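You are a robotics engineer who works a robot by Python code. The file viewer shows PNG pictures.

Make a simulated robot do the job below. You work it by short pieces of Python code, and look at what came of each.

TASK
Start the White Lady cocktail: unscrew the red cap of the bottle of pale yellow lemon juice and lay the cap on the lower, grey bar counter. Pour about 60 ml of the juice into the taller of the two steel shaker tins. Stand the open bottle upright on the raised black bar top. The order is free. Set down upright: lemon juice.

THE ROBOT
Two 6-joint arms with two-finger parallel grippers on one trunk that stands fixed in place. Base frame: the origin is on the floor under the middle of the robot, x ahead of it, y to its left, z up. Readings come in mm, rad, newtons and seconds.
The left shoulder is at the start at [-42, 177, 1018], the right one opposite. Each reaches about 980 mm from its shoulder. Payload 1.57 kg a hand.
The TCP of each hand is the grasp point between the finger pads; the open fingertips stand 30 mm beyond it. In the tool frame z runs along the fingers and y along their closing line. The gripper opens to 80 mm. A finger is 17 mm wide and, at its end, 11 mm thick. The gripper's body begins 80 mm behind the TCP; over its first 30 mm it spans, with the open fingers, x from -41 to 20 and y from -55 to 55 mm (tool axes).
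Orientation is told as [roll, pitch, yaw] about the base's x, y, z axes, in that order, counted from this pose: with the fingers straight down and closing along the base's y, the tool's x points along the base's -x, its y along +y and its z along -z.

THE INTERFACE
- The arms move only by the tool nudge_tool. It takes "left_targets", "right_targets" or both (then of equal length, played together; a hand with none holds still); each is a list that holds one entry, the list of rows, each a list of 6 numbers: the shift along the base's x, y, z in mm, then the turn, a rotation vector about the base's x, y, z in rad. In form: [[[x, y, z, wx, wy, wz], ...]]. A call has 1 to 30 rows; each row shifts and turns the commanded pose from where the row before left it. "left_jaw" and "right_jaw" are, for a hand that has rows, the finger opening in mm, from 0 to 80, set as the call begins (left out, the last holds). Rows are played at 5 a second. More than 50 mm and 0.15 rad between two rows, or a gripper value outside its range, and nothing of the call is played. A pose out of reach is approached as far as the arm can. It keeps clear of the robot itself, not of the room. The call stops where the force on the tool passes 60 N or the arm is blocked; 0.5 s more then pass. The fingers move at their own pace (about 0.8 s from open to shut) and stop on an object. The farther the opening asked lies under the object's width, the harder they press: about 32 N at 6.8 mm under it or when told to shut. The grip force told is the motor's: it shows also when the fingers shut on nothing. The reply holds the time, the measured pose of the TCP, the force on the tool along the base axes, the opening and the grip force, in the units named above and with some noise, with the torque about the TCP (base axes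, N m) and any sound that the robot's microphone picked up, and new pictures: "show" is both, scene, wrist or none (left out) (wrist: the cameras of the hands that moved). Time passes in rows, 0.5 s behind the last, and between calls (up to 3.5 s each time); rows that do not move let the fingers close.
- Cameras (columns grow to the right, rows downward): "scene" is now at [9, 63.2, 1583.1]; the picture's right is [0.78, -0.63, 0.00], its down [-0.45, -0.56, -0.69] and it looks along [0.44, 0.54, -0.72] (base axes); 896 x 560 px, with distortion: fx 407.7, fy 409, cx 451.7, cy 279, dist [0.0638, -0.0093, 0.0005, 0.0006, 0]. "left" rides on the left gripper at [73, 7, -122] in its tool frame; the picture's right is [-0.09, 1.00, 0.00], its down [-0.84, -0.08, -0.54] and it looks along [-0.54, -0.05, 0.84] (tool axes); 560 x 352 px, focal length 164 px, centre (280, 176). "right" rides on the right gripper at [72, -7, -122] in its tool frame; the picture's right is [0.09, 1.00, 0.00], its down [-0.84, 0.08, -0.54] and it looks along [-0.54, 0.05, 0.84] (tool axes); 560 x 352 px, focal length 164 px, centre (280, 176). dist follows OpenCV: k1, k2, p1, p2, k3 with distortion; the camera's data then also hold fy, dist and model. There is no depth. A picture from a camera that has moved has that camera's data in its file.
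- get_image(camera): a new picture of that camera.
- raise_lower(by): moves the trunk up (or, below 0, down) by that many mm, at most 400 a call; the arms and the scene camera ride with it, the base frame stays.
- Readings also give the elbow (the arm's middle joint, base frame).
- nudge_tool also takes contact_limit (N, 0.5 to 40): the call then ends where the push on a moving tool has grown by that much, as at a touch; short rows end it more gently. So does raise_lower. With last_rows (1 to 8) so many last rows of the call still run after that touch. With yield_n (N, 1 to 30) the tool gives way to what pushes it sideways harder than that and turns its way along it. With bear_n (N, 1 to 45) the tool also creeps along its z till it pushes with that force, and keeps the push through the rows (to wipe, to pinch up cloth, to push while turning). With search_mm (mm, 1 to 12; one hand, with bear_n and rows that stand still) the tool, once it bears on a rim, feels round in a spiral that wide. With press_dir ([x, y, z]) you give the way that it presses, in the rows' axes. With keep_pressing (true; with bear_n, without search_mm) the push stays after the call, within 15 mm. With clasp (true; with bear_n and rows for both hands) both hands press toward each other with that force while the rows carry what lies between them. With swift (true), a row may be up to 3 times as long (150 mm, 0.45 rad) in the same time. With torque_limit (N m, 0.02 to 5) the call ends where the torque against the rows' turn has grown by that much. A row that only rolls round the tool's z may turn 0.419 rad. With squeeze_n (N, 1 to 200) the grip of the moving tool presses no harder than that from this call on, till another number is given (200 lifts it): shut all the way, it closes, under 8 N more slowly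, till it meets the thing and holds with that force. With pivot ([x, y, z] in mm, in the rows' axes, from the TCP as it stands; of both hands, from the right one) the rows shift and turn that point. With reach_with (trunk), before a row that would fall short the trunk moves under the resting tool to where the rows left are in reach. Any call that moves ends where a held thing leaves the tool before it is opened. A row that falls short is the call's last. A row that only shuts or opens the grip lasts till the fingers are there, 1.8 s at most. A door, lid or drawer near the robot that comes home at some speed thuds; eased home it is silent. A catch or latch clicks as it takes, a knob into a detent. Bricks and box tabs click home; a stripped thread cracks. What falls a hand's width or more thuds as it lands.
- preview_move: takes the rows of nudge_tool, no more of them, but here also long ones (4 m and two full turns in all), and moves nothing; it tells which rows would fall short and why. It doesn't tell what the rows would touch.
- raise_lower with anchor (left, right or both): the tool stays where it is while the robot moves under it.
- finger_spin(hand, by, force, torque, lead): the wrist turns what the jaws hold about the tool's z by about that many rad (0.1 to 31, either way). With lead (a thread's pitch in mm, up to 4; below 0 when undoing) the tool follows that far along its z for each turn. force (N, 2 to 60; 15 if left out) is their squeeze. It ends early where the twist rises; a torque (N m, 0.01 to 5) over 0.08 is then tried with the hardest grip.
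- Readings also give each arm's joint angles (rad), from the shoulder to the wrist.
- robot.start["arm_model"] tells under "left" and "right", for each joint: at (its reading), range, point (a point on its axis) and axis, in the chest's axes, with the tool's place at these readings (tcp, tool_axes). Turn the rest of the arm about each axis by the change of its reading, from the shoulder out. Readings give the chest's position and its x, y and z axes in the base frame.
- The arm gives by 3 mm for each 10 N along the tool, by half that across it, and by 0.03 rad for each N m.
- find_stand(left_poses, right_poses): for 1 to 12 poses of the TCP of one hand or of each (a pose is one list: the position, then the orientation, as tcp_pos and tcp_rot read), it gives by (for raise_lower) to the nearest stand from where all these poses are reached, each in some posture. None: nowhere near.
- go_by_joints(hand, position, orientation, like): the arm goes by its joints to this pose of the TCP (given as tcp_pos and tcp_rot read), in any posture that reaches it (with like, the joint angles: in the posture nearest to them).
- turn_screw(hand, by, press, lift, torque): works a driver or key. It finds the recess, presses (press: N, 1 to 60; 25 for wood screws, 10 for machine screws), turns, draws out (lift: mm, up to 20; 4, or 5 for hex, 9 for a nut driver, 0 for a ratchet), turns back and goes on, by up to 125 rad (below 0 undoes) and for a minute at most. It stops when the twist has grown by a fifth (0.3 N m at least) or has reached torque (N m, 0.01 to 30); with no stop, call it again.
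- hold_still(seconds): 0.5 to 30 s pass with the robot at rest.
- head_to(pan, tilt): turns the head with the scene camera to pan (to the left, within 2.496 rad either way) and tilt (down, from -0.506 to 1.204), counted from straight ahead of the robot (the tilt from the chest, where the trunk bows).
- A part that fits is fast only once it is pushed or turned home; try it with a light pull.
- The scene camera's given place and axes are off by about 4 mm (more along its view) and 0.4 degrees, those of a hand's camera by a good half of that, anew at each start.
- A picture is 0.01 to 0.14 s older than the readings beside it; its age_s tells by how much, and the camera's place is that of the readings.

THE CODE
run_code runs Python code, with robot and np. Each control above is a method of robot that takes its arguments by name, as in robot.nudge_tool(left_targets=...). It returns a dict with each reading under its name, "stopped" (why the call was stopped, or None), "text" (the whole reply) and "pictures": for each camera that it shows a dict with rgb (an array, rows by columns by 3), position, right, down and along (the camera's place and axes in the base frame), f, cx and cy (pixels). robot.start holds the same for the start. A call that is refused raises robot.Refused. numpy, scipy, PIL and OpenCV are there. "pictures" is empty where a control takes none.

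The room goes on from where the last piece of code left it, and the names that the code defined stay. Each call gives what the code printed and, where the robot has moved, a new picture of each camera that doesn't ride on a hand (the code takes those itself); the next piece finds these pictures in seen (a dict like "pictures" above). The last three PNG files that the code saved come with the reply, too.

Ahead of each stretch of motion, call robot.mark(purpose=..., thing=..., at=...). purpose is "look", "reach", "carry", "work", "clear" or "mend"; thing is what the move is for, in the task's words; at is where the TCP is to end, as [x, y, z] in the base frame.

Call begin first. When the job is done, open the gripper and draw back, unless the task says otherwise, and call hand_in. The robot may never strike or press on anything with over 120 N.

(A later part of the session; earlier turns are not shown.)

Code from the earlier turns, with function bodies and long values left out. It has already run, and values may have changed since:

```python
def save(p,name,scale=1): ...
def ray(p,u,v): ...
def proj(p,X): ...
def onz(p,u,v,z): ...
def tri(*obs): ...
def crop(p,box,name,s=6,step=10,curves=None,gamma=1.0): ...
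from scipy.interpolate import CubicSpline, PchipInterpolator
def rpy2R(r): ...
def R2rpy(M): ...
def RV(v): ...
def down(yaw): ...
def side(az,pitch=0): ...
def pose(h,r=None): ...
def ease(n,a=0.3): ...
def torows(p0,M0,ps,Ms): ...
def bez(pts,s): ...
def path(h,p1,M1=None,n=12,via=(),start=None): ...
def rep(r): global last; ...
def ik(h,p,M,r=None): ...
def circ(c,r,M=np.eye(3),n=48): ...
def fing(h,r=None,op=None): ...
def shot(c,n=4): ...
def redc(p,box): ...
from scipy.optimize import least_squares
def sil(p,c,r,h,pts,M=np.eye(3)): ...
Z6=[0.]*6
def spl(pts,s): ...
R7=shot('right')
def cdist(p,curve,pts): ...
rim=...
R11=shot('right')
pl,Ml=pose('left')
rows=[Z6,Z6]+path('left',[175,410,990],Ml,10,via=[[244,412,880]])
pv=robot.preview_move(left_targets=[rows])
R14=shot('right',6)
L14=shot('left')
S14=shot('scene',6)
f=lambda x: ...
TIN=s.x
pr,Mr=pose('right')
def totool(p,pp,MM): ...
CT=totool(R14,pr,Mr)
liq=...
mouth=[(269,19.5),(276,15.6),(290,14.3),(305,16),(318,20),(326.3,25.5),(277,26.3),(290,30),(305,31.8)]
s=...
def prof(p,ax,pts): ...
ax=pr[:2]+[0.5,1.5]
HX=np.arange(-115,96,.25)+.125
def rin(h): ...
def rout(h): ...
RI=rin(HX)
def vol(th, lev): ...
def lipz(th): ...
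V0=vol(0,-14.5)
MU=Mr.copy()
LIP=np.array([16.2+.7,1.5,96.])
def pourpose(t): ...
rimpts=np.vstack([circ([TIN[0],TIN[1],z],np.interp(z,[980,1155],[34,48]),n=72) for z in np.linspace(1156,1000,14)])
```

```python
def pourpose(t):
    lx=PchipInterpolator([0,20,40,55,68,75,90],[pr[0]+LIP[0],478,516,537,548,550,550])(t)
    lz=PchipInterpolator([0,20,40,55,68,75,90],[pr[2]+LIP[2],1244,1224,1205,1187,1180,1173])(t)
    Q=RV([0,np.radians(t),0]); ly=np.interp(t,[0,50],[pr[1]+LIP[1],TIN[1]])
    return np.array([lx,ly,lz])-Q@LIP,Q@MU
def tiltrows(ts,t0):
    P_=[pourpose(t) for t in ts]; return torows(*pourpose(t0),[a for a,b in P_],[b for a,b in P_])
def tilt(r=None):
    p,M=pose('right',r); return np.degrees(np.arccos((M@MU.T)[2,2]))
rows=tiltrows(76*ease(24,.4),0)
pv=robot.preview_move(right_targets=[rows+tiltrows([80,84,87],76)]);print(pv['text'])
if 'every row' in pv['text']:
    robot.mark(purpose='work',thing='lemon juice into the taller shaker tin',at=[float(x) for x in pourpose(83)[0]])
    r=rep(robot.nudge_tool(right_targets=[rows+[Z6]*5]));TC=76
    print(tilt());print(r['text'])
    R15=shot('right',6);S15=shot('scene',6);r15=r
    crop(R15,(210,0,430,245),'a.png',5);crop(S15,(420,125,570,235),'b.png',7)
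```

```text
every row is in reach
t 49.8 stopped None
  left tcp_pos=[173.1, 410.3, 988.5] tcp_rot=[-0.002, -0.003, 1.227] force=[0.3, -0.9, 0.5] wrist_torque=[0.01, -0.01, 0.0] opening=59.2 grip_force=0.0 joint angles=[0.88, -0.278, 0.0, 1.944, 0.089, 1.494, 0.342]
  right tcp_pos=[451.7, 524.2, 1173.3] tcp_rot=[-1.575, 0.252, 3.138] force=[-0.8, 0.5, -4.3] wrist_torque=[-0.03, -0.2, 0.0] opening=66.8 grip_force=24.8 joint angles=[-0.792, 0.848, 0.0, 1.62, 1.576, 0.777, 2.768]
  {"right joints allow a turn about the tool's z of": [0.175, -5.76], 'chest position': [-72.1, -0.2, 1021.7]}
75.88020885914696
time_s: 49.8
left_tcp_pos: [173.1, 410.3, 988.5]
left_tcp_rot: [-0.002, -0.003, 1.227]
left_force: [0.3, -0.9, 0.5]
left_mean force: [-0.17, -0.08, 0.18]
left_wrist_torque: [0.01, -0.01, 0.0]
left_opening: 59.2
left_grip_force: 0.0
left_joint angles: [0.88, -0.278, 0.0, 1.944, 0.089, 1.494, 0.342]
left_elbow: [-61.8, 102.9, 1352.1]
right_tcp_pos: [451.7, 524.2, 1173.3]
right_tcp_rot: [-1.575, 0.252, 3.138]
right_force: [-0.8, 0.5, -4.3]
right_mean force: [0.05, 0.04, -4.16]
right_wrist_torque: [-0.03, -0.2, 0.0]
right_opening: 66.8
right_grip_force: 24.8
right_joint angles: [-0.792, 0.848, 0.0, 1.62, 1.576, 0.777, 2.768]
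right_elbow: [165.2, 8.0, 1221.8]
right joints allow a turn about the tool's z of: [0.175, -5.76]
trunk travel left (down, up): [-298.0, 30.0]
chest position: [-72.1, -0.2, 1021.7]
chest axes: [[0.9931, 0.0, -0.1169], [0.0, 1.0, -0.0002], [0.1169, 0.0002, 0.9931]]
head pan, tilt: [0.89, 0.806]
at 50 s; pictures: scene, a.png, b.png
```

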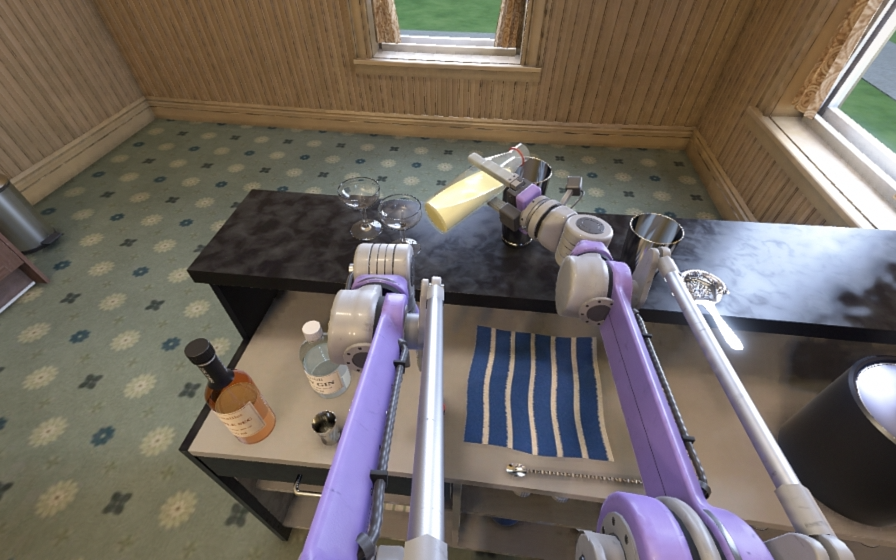

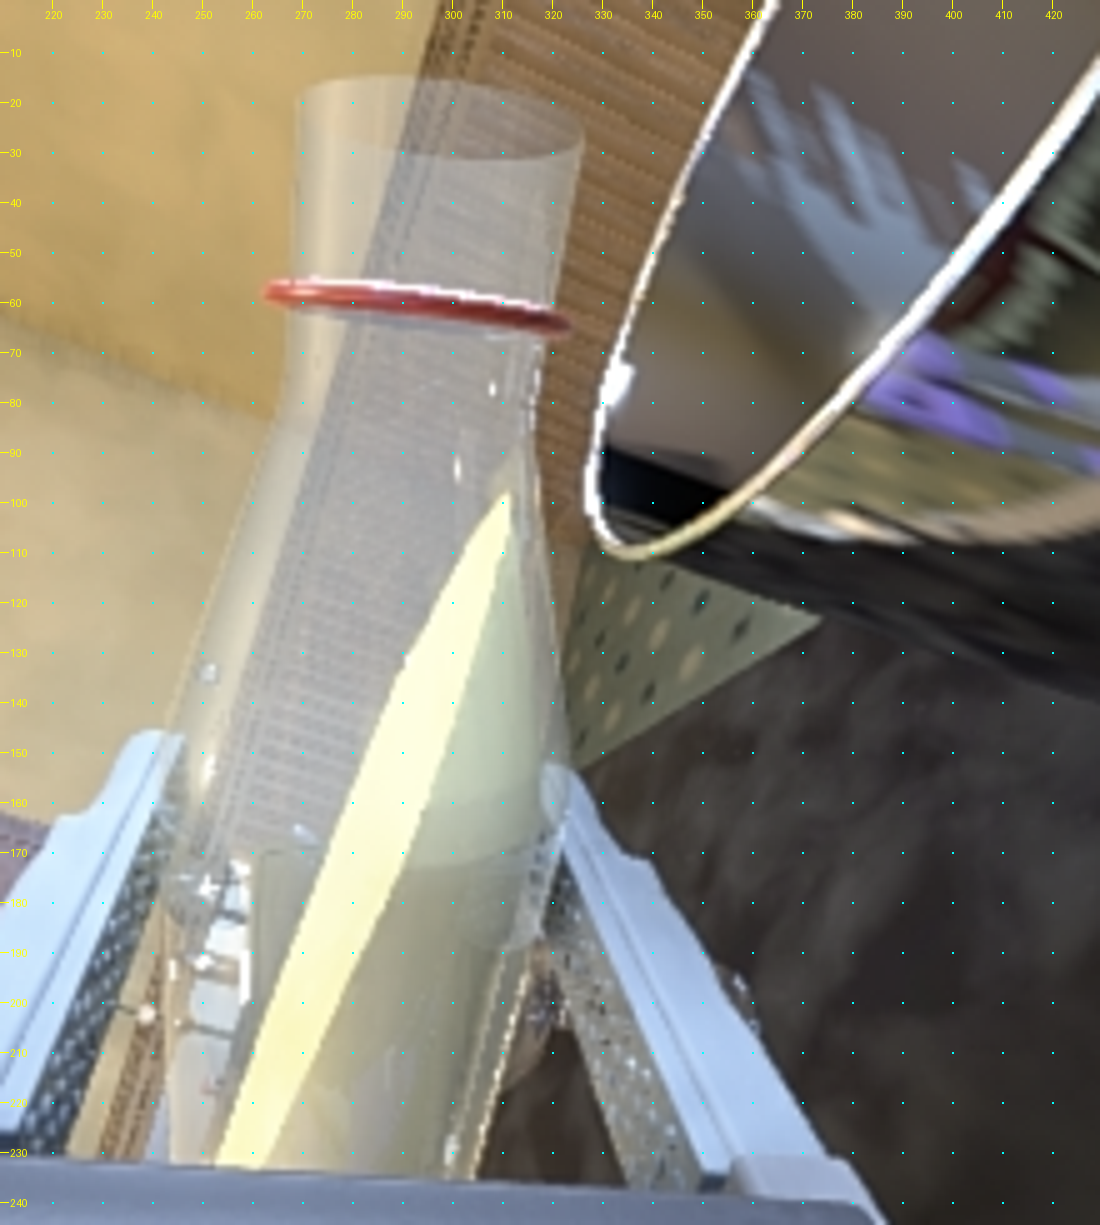

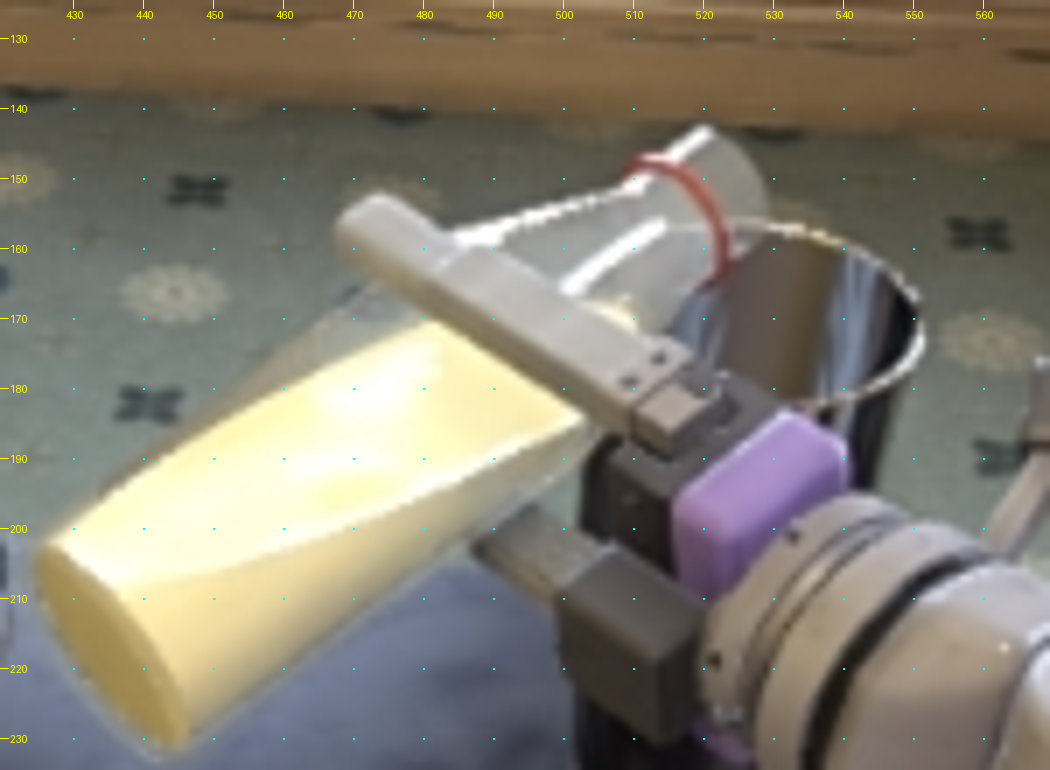

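```python
from scipy.ndimage import gaussian_filter1d
AY,AZ=0.6,1.5
def surf(th,lev):
    h=np.arange(-115,96.1,1.); y=-(lev-h*np.cos(th))/np.sin(th); q=rin(h)**2-y*y; m=q>0
    h,y,z=h[m],y[m],np.sqrt(q[m])
    return np.stack([h,y+AY,AZ+z],1),np.stack([h,y+AY,AZ-z],1)   # far, near
def colat(c,rows_):
    uv=proj(CT,c);o=np.argsort(uv[:,1]);return np.interp(rows_,uv[o,1],uv[o,0])
ROWS=np.r_[122:160:2,180:228:2]
def gauge(p,th,name=None):
    g=p['rgb'][...,:2].astype(float).mean(2); G=gaussian_filter1d(g,.8,axis=1,order=1)
    best=None
    for lev in np.arange(-14,8,.2):
        far,near=surf(th,lev);a=colat(far,ROWS);b=colat(near,ROWS)
        sc=G[ROWS,a.round().astype(int)].sum()-G[ROWS,b.round().astype(int)].sum()
        if best is None or sc>best[0]: best=(sc,lev,a,b)
    _,lev,a,b=best
    def ref(cols,sg):
        o=[]
        for v,u in zip(ROWS,cols):
            u0=int(round(u))-3;w=sg*G[v,u0:u0+7];k=u0+int(w.argmax());y0,y1,y2=sg*G[v,k-1:k+2]
            o.append(k+np.clip(.5*(y0-y2)/(y0-2*y1+y2-1e-9),-1,1))
        return np.array(o)
    A,B=ref(a,1),ref(b,-1)
    res=lambda t,l:np.r_[colat(surf(t,l)[0],ROWS)-A,colat(surf(t,l)[1],ROWS)-B]
    s1=least_squares(lambda x:res(th,x[0]),[lev+.01],loss='soft_l1',f_scale=.3)
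    s2=least_squares(lambda x:res(*x),[th,lev+.01],loss='soft_l1',f_scale=.3)
    n=len(ROWS)
    print(f'tilt {np.degrees(th):.2f} lev {s1.x[0]:.2f} V {vol(th,s1.x[0]):.1f} head {s1.x[0]-lipz(th):.2f} | free: tilt {np.degrees(s2.x[0]):.2f} V {vol(*s2.x):.1f} head {s2.x[1]-lipz(s2.x[0]):.2f} rms {s2.fun.std():.2f} far/near {s2.fun[:n].mean():.2f} {s2.fun[n:].mean():.2f}')
    if name:
        q=dict(CT);q['rgb']=p['rgb'];crop(q,(210,0,430,245),name,5,curves=list(surf(*s2.x)))
    return vol(th,s1.x[0]),vol(*s2.x)
G0=gauge(R15,np.radians(tilt(r15)),'a.png')
for i in range(3): gauge(shot('right',1),np.radians(tilt(r15)))
```

```text
tilt 75.88 lev -0.13 V 346.1 head -8.61 | free: tilt 75.87 V 346.1 head -8.62 rms 0.60 far/near -0.49 0.41
tilt 75.88 lev -0.17 V 345.6 head -8.66 | free: tilt 75.80 V 346.1 head -8.77 rms 0.56 far/near -0.43 0.39
tilt 75.88 lev -0.08 V 346.5 head -8.57 | free: tilt 75.94 V 346.0 head -8.48 rms 0.65 far/near -0.55 0.43
tilt 75.88 lev -0.08 V 346.5 head -8.57 | free: tilt 75.94 V 346.1 head -8.48 rms 0.65 far/near -0.55 0.42
at 50 s; pictures: a.png
```

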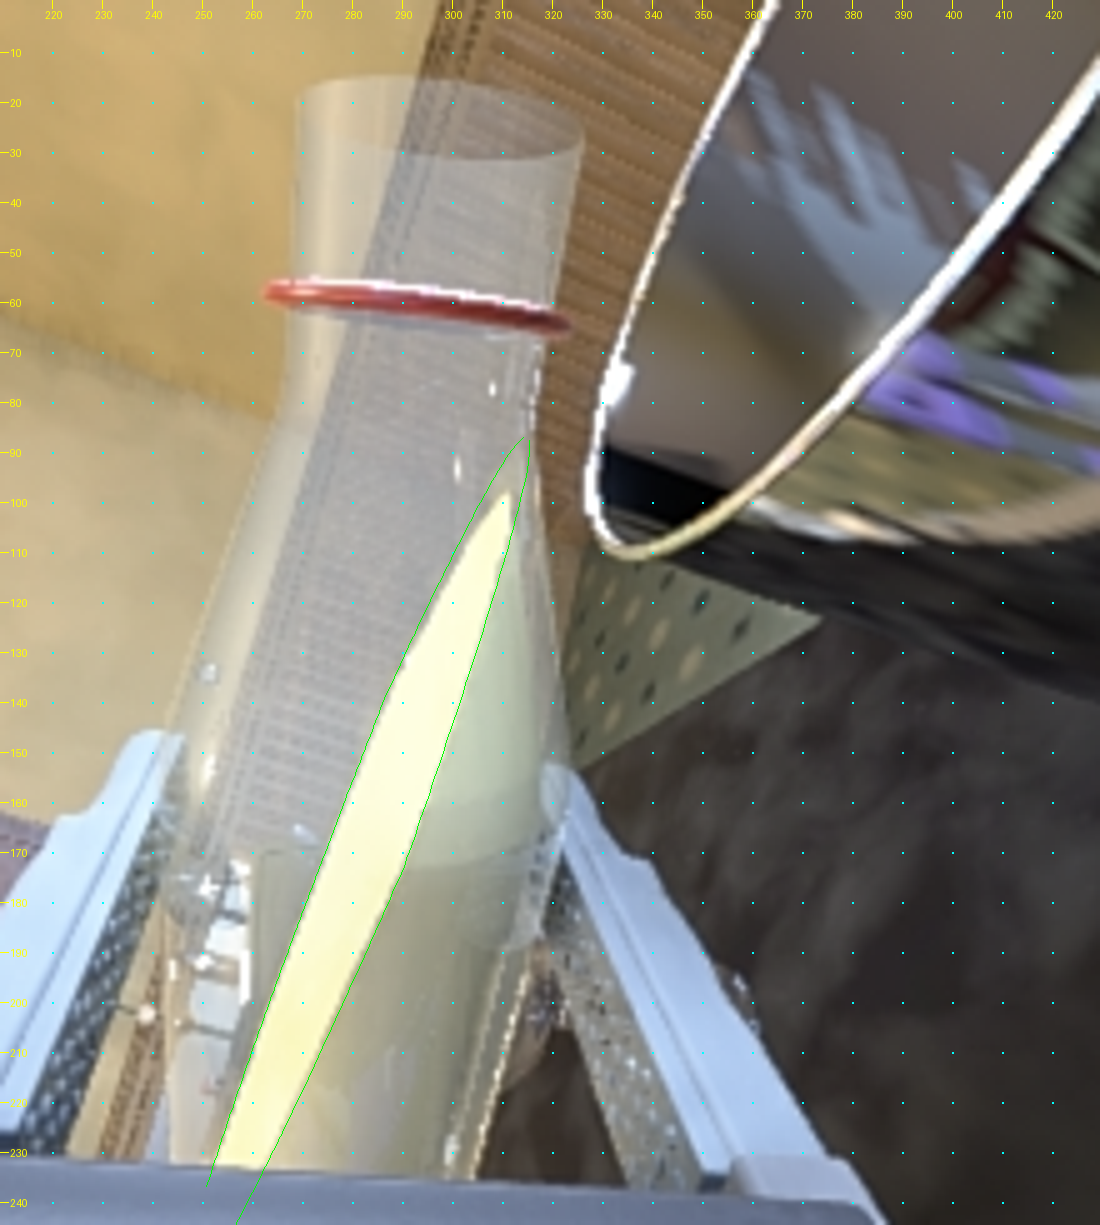

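```python
r=rep(robot.nudge_tool(right_targets=[tiltrows(76+6*ease(8,.4),76)],show='both'));TC=82
Ra=r['pictures']['right'];Sa=r['pictures']['scene']
gauge(Ra,np.radians(tilt()))
crop(Ra,(210,0,430,245),'a.png',4)
r=robot.hold_still(seconds=1.5);last=r;print(r['time_s'],r.get('right_mean force'))
Rb=shot('right',1);gauge(Rb,np.radians(tilt()));crop(Rb,(210,0,430,245),'b.png',4)
crop(Sa,(420,125,570,235),'c.png',6)
```

```text
t 51.7 stopped None
  left tcp_pos=[173.1, 410.2, 988.5] tcp_rot=[-0.002, -0.003, 1.227] force=[0.1, -0.3, -0.9] wrist_torque=[0.0, 0.02, 0.0] opening=59.2 grip_force=0.0 joint angles=[0.88, -0.278, 0.0, 1.944, 0.089, 1.494, 0.342]
  right tcp_pos=[453.0, 524.1, 1179.9] tcp_rot=[-1.574, 0.145, 3.141] force=[0.2, 0.7, -4.1] wrist_torque=[0.01, -0.14, 0.0] opening=66.8 grip_force=26.1 joint angles=[-0.794, 0.846, 0.0, 1.602, 1.576, 0.777, 2.876]
  {"right joints allow a turn about the tool's z of": [0.0, -5.76], 'chest position': [-72.1, -0.2, 1021.7]}
tilt 82.01 lev 2.53 V 347.1 head 4.44 | free: tilt 81.75 V 348.5 head 4.03 rms 0.39 far/near -0.34 0.22
53.6 [0.08, 0.15, -3.94]
tilt 82.01 lev 2.06 V 341.6 head 3.96 | free: tilt 81.94 V 342.1 head 3.87 rms 0.66 far/near -0.68 0.31
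at 54 s; pictures: scene, a.png, b.png, c.png
```

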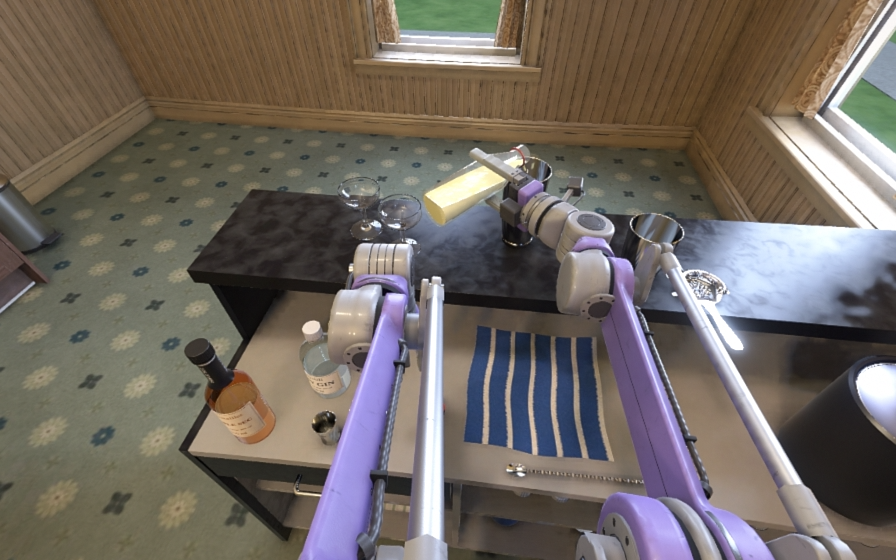

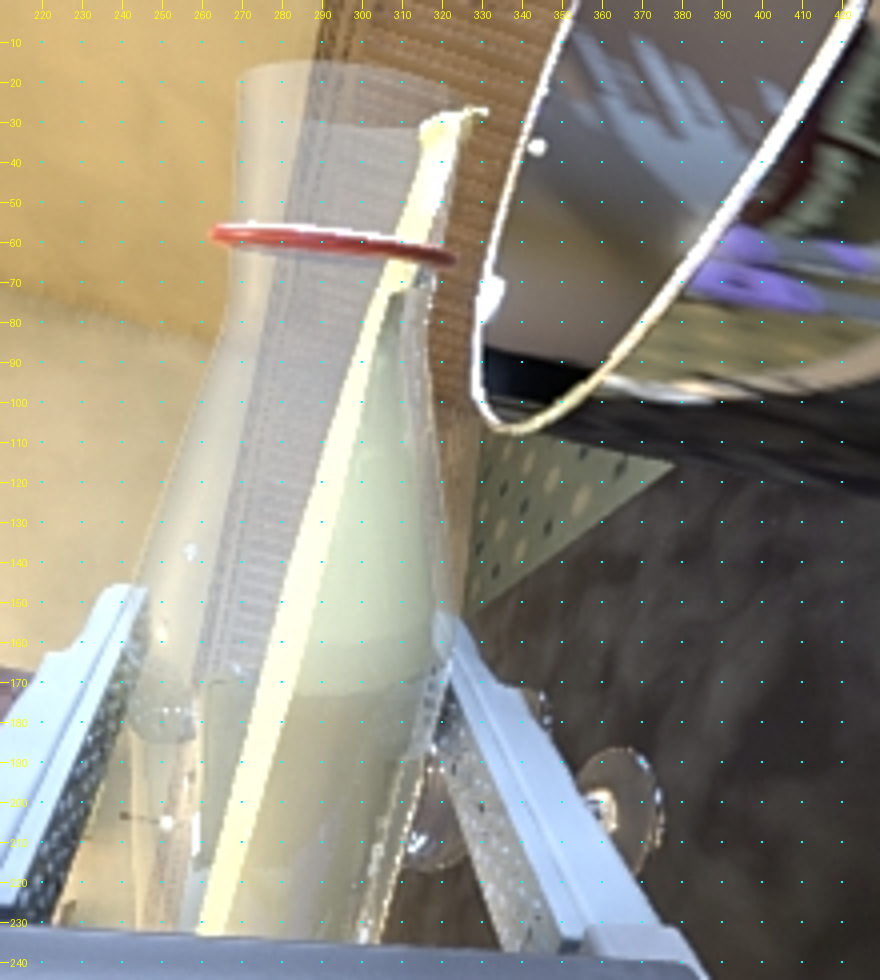

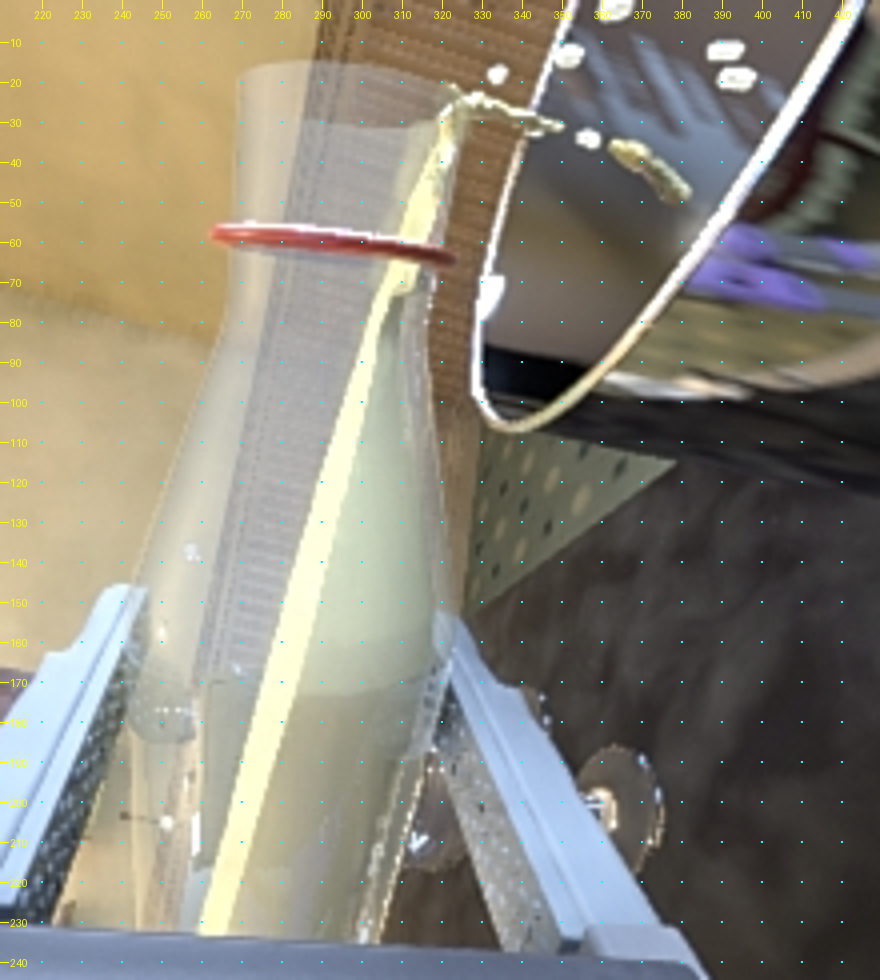

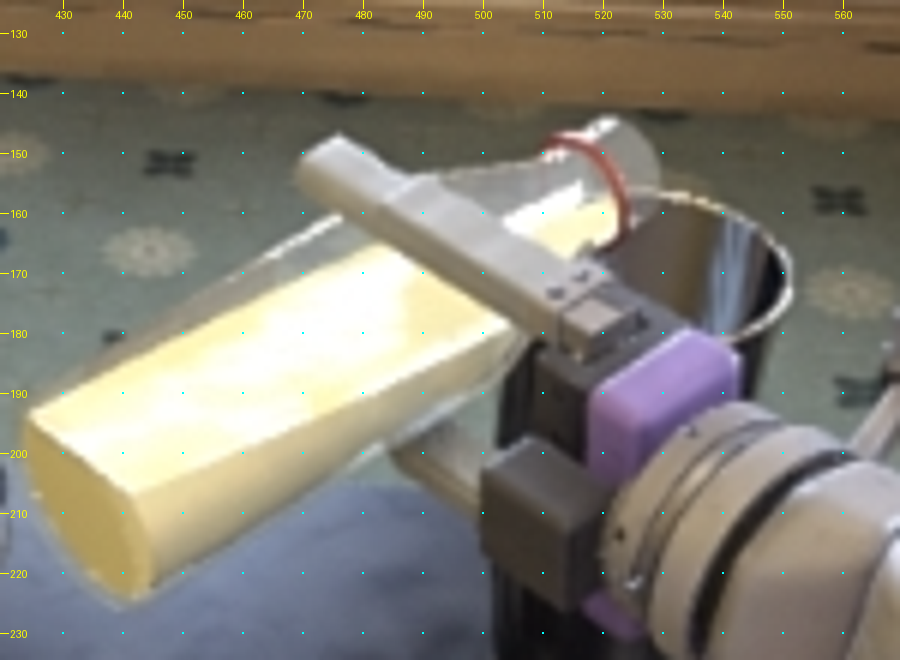

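```python
v=np.mean(gauge(shot('right',1),np.radians(tilt())))
log=[]
try:
    r=robot.nudge_tool(right_targets=[tiltrows(82+2.9*ease(5,.4),82)],show='wrist');last=r;TC=84.9
    Ra=r['pictures']['right'];print(r['time_s'],r['stopped'])
    v=np.mean(gauge(Ra,np.radians(tilt())));log.append((r['time_s'],v))
    for i in range(14):
        rate=(log[-2][1]-log[-1][1])/(log[-1][0]-log[-2][0]) if len(log)>1 else 15
        if v-0.8*rate<=286.5: break
        r=robot.hold_still(seconds=.5);last=r
        Rb=shot('right',1);print(r['time_s'],r.get('right_mean force'))
        v=np.mean(gauge(Rb,np.radians(tilt())));log.append((r['time_s'],v))
finally:
    r=rep(robot.nudge_tool(right_targets=[tiltrows(TC+(76-TC)*ease(5,.3),TC)+[Z6]*4]));TC=76
print(r.get('right_mean force'))
R16=shot('right',6);G1=gauge(R16,np.radians(tilt()),'c.png');print('poured',np.array(G0)-G1)
crop(Ra,(210,0,480,245),'a.png',4);crop(Rb,(210,0,480,245),'b.png',4)
```

```text
tilt 82.01 lev 1.28 V 332.8 head 3.19 | free: tilt 81.83 V 333.9 head 2.91 rms 0.36 far/near -0.32 0.21
58.9 None
tilt 85.05 lev 1.39 V 321.0 head 8.45 | free: tilt 84.22 V 325.5 head 7.13 rms 0.31 far/near 0.11 -0.08
59.5 [-0.06, 0.43, -3.73]
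tilt 85.05 lev 0.23 V 307.3 head 7.29 | free: tilt 84.55 V 310.0 head 6.49 rms 0.27 far/near -0.20 0.10
60.3 [-0.02, 0.36, -3.41]
tilt 85.05 lev -0.57 V 297.9 head 6.49 | free: tilt 84.68 V 300.2 head 5.93 rms 0.34 far/near -0.32 0.17
61.1 [0.07, -0.13, -3.57]
tilt 85.05 lev -1.40 V 288.1 head 5.66 | free: tilt 84.70 V 290.2 head 5.11 rms 0.23 far/near -0.22 0.12
t 63.2 stopped None
  left tcp_pos=[173.1, 410.3, 988.5] tcp_rot=[-0.002, -0.003, 1.227] force=[0.6, 0.3, 0.8] wrist_torque=[0.04, 0.02, 0.0] opening=59.2 grip_force=0.1 joint angles=[0.88, -0.278, 0.0, 1.944, 0.089, 1.494, 0.342]
  right tcp_pos=[453.8, 523.7, 1173.7] tcp_rot=[-1.569, 0.246, 3.14] force=[0.0, 0.0, -2.5] wrist_torque=[-0.02, -0.2, -0.03] opening=67.0 grip_force=25.1 joint angles=[-0.792, 0.846, 0.0, 1.618, 1.569, 0.775, 2.78]
  {"right joints allow a turn about the tool's z of": [0.175, -5.76], 'chest position': [-72.1, -0.2, 1021.7]}
[-0.09, 0.15, -3.27]
tilt 76.23 lev -6.17 V 283.8 head -14.07 | free: tilt 76.39 V 282.9 head -13.79 rms 0.79 far/near -0.76 0.37
poured [62.264 63.219]
at 63 s; pictures: scene, c.png, a.png, b.png
```

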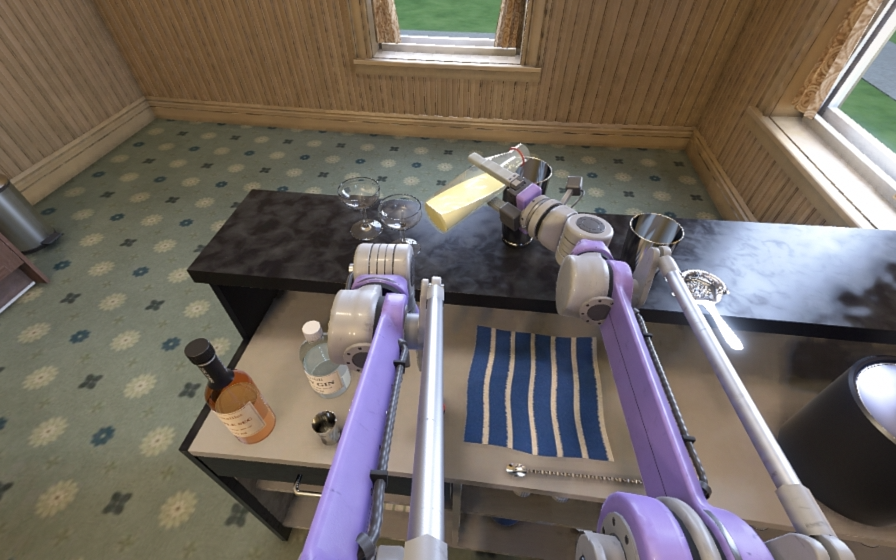

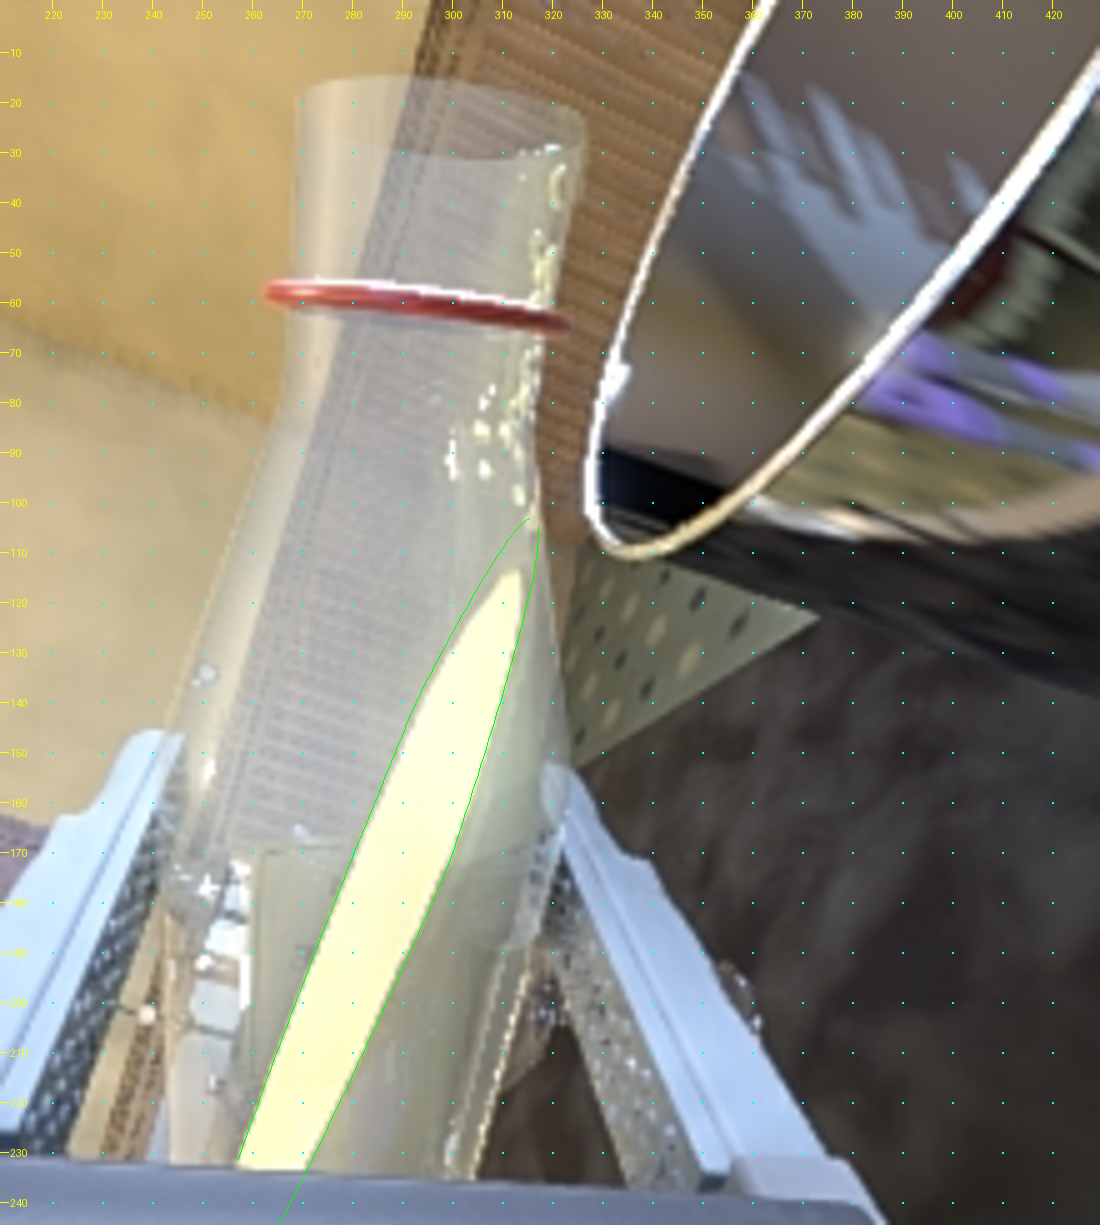

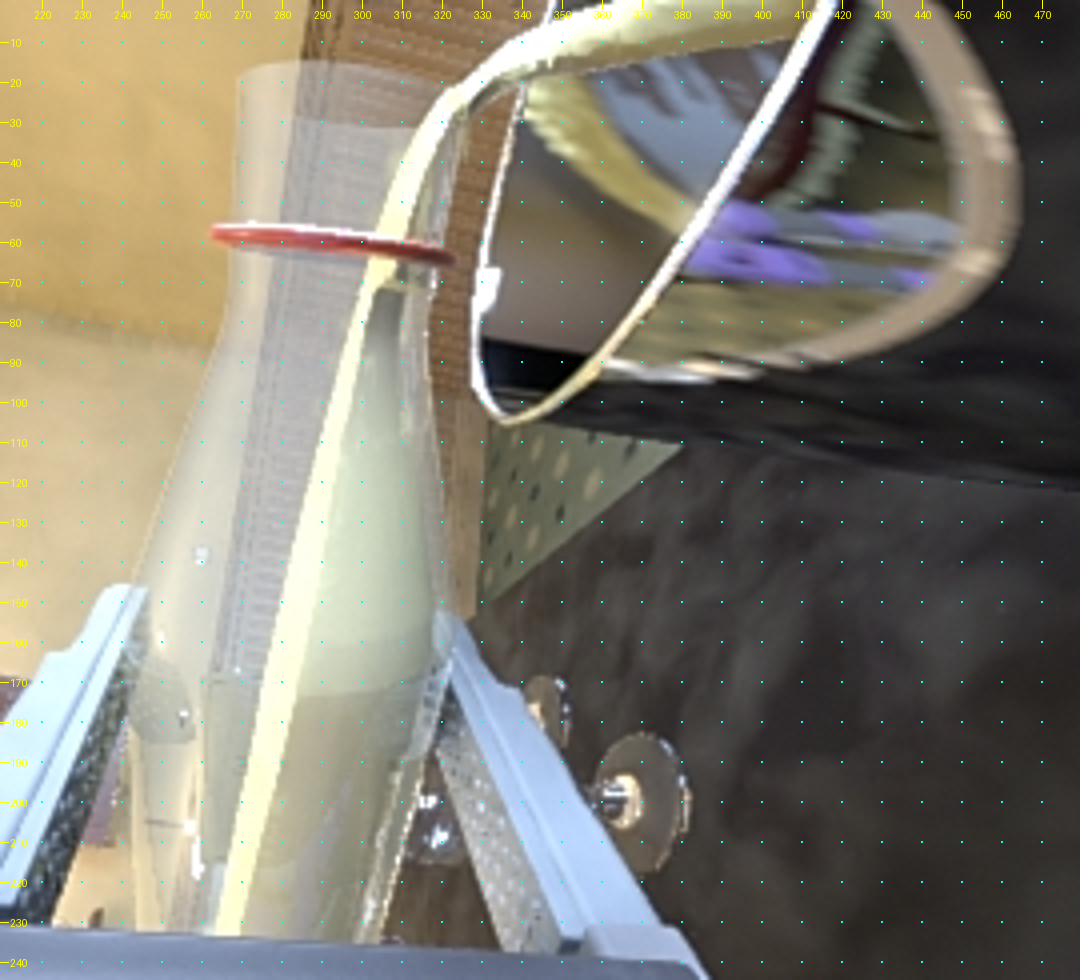

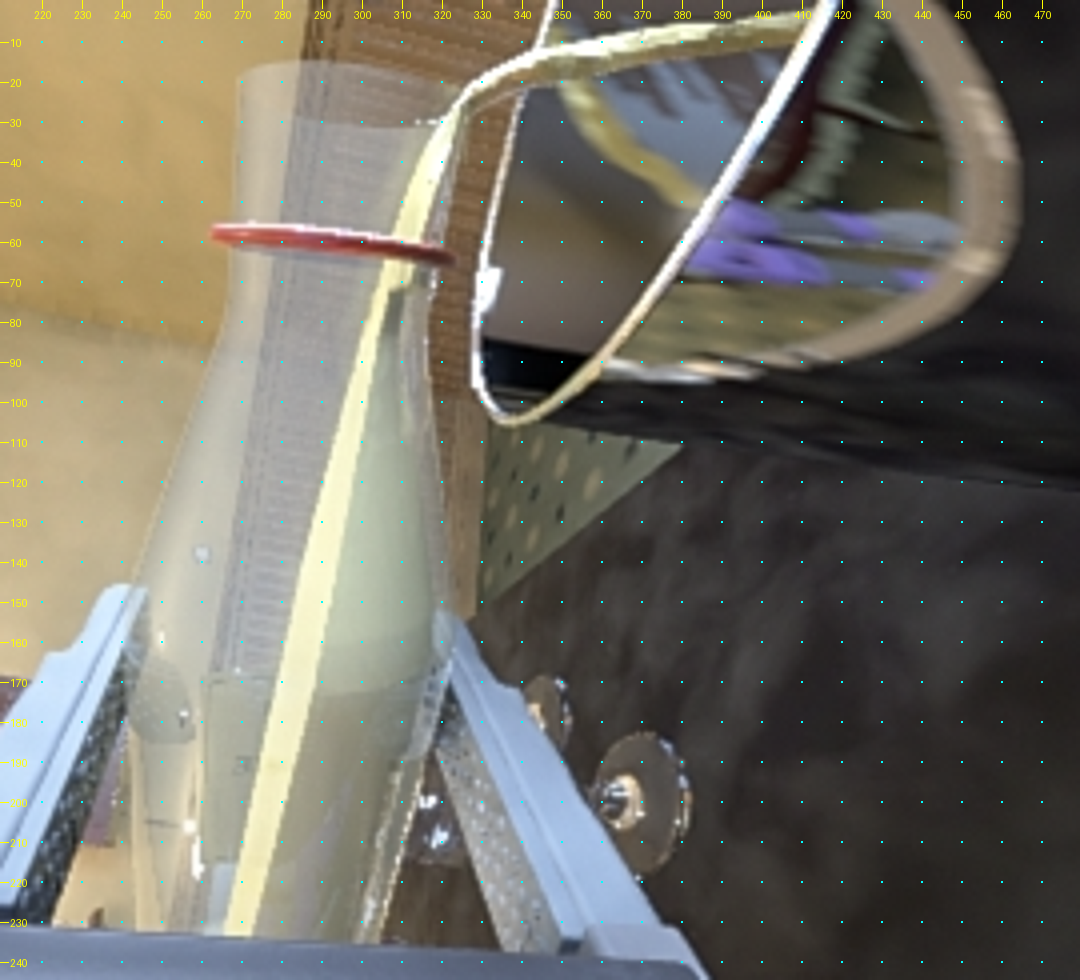

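```python
ts=76*(1-ease(19,.35));ps=[];Ms=[]
for t in ts:
    p,M=pourpose(t);k=np.clip((42-t)/42,0,1);ps.append(p+np.array([0,2,-40])*k**1.5);Ms.append(M)
rows=torows(*pourpose(76),ps,Ms)
pv=robot.preview_move(right_targets=[rows+[[0,0,-28,0,0,0]]]);print(pv['text'])
if 'every row' in pv['text']:
    robot.mark(purpose='carry',thing='open bottle of lemon juice',at=[425,522,1097])
    r=rep(robot.nudge_tool(right_targets=[rows]));print(tilt())
    R17=shot('right',6);S17=shot('scene');L17=shot('left')
    p,M=pose('right')
    crop(R17,(210,140,350,240),'a.png',8,curves=[circ(p+[.7,2.2,-14.7],32.7),circ(p+[.7,2.2,-14.7-17.9],32.7)])
    crop(S17,(400,125,590,305),'b.png',5)
```

```text
every row is in reach
t 67.4 stopped None
  left tcp_pos=[173.1, 410.2, 988.6] tcp_rot=[-0.002, -0.003, 1.227] force=[0.1, 0.0, 0.4] wrist_torque=[0.0, -0.01, -0.01] opening=59.2 grip_force=0.0 joint angles=[0.88, -0.278, 0.0, 1.944, 0.089, 1.494, 0.342]
  right tcp_pos=[423.9, 521.7, 1115.1] tcp_rot=[1.173, 1.567, -0.398] force=[0.5, -0.2, -3.3] wrist_torque=[0.0, -0.01, 0.0] opening=67.0 grip_force=25.3 joint angles=[-0.815, 0.822, 0.0, 1.831, 1.569, 0.754, 1.452]
  {"right joints allow a turn about the tool's z of": [1.571, -4.363], 'chest position': [-72.1, -0.3, 1021.7]}
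0.32905073393240036
at 67 s; pictures: scene, a.png, b.png
```

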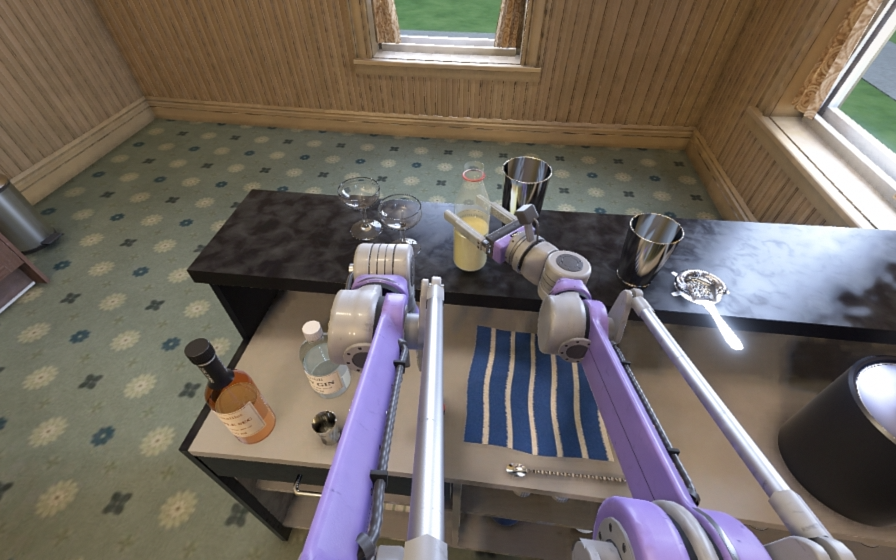

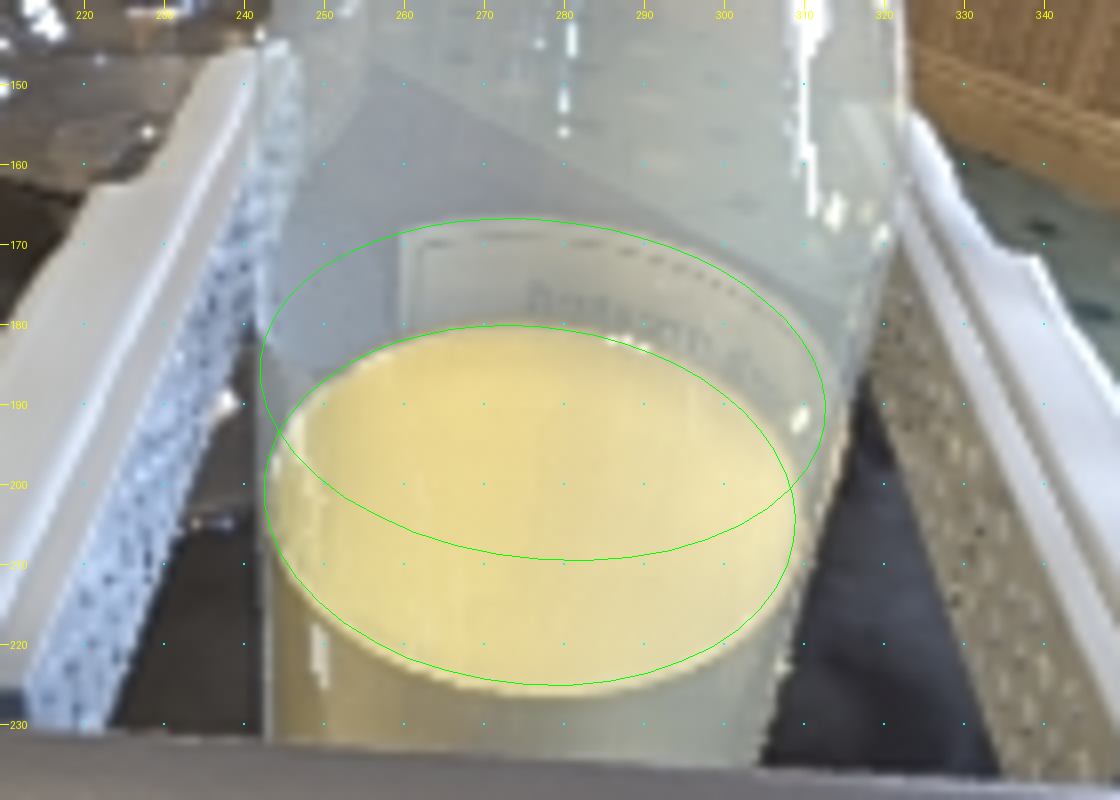

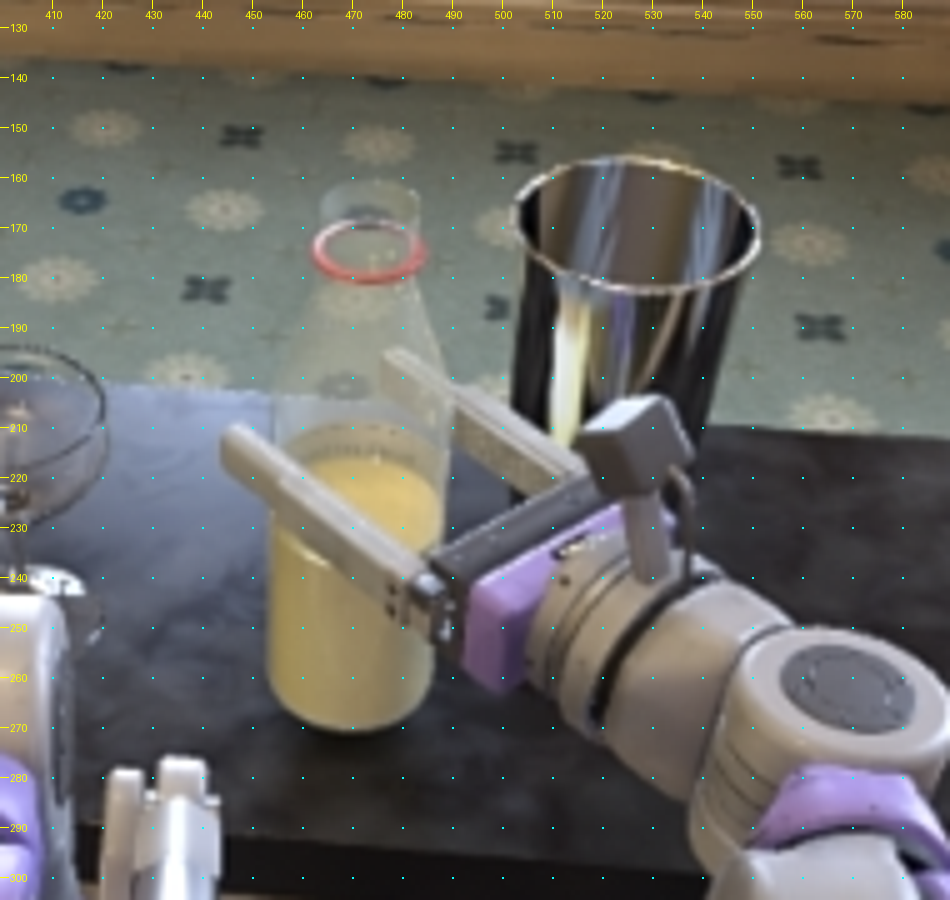

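```python
R18=shot('right',6)
def edges(p,cols,lo,hi,sg,ch):
    a=p['rgb'].astype(float);g=ch(a);G=sg*gaussian_filter1d(g,.8,axis=0,order=1);o=[]
    for u in cols:
        k=lo+int(G[lo:hi,u].argmax());y0,y1,y2=G[k-1:k+2,u];o.append((u,k+.5*(y0-y2)/(y0-2*y1+y2)))
    return o
def hit(u,v,near,r=32.7,az=2.2):
    o,d=ray(CT,u,v);oo=o[1:]-[.7,az];dd=d[1:];t=np.sort(np.roots([dd@dd,2*oo@dd,oo@oo-r*r]))[0 if near else 1];return (o+t*d)[0]
cols=range(268,288,2);lum=lambda a:a[...,0]
for nm,p,fr,nr in(('before',R14,(160,172),(202,214)),('before',R11,(160,172),(202,214)),('after',R17,(175,186),(220,229)),('after',R18,(175,186),(220,229))):
    print(nm,np.mean([hit(u,v,False) for u,v in edges(p,cols,*fr,1,lum)]),np.mean([hit(u,v,True) for u,v in edges(p,cols,*nr,-1,lum)]))
crop(R18,(210,140,350,240),'a.png',7);crop(R14,(210,140,350,240),'b.png',7)
robot.mark(purpose='carry',thing='open bottle of lemon juice',at=[424,522,1097])
r=rep(robot.nudge_tool(right_targets=[[[0,0,-5,0,0,0]]*2+[[0,0,-2,0,0,0]]*10],contact_limit=3.5))
```

```text
before -14.222756211455494 -14.71581754621366
before -14.384028274248994 -14.657533373699241
after -33.38641931231725 -35.24089573852936
after -33.38077349658692 -35.251487684802306
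t 69.2 stopped stopped in row 6 (right hand): the force on the tool changed by as much as was asked; the commanded pose now lies on the row's line, as far along as the tool got
  left tcp_pos=[173.1, 410.1, 988.6] tcp_rot=[-0.002, -0.005, 1.227] force=[0.0, 0.3, -0.1] wrist_torque=[0.02, 0.02, -0.03] opening=59.2 grip_force=0.0 joint angles=[0.88, -0.278, 0.0, 1.944, 0.089, 1.494, 0.342]
  right tcp_pos=[423.5, 522.0, 1102.2] tcp_rot=[1.104, 1.567, -0.47] force=[-0.3, 0.2, -3.1] wrist_torque=[0.01, 0.0, -0.02] opening=67.0 grip_force=25.1 joint angles=[-0.813, 0.841, 0.0, 1.861, 1.569, 0.757, 1.452]
  {"right joints allow a turn about the tool's z of": [1.571, -4.363], 'chest position': [-72.2, -0.4, 1021.7], 'stopped in row 6 (right hand)': "the force on the tool changed by as much as was asked; the commanded pose now lies on the row's line, as far along as the tool got"}
at 69 s; pictures: scene, a.png, b.png
```

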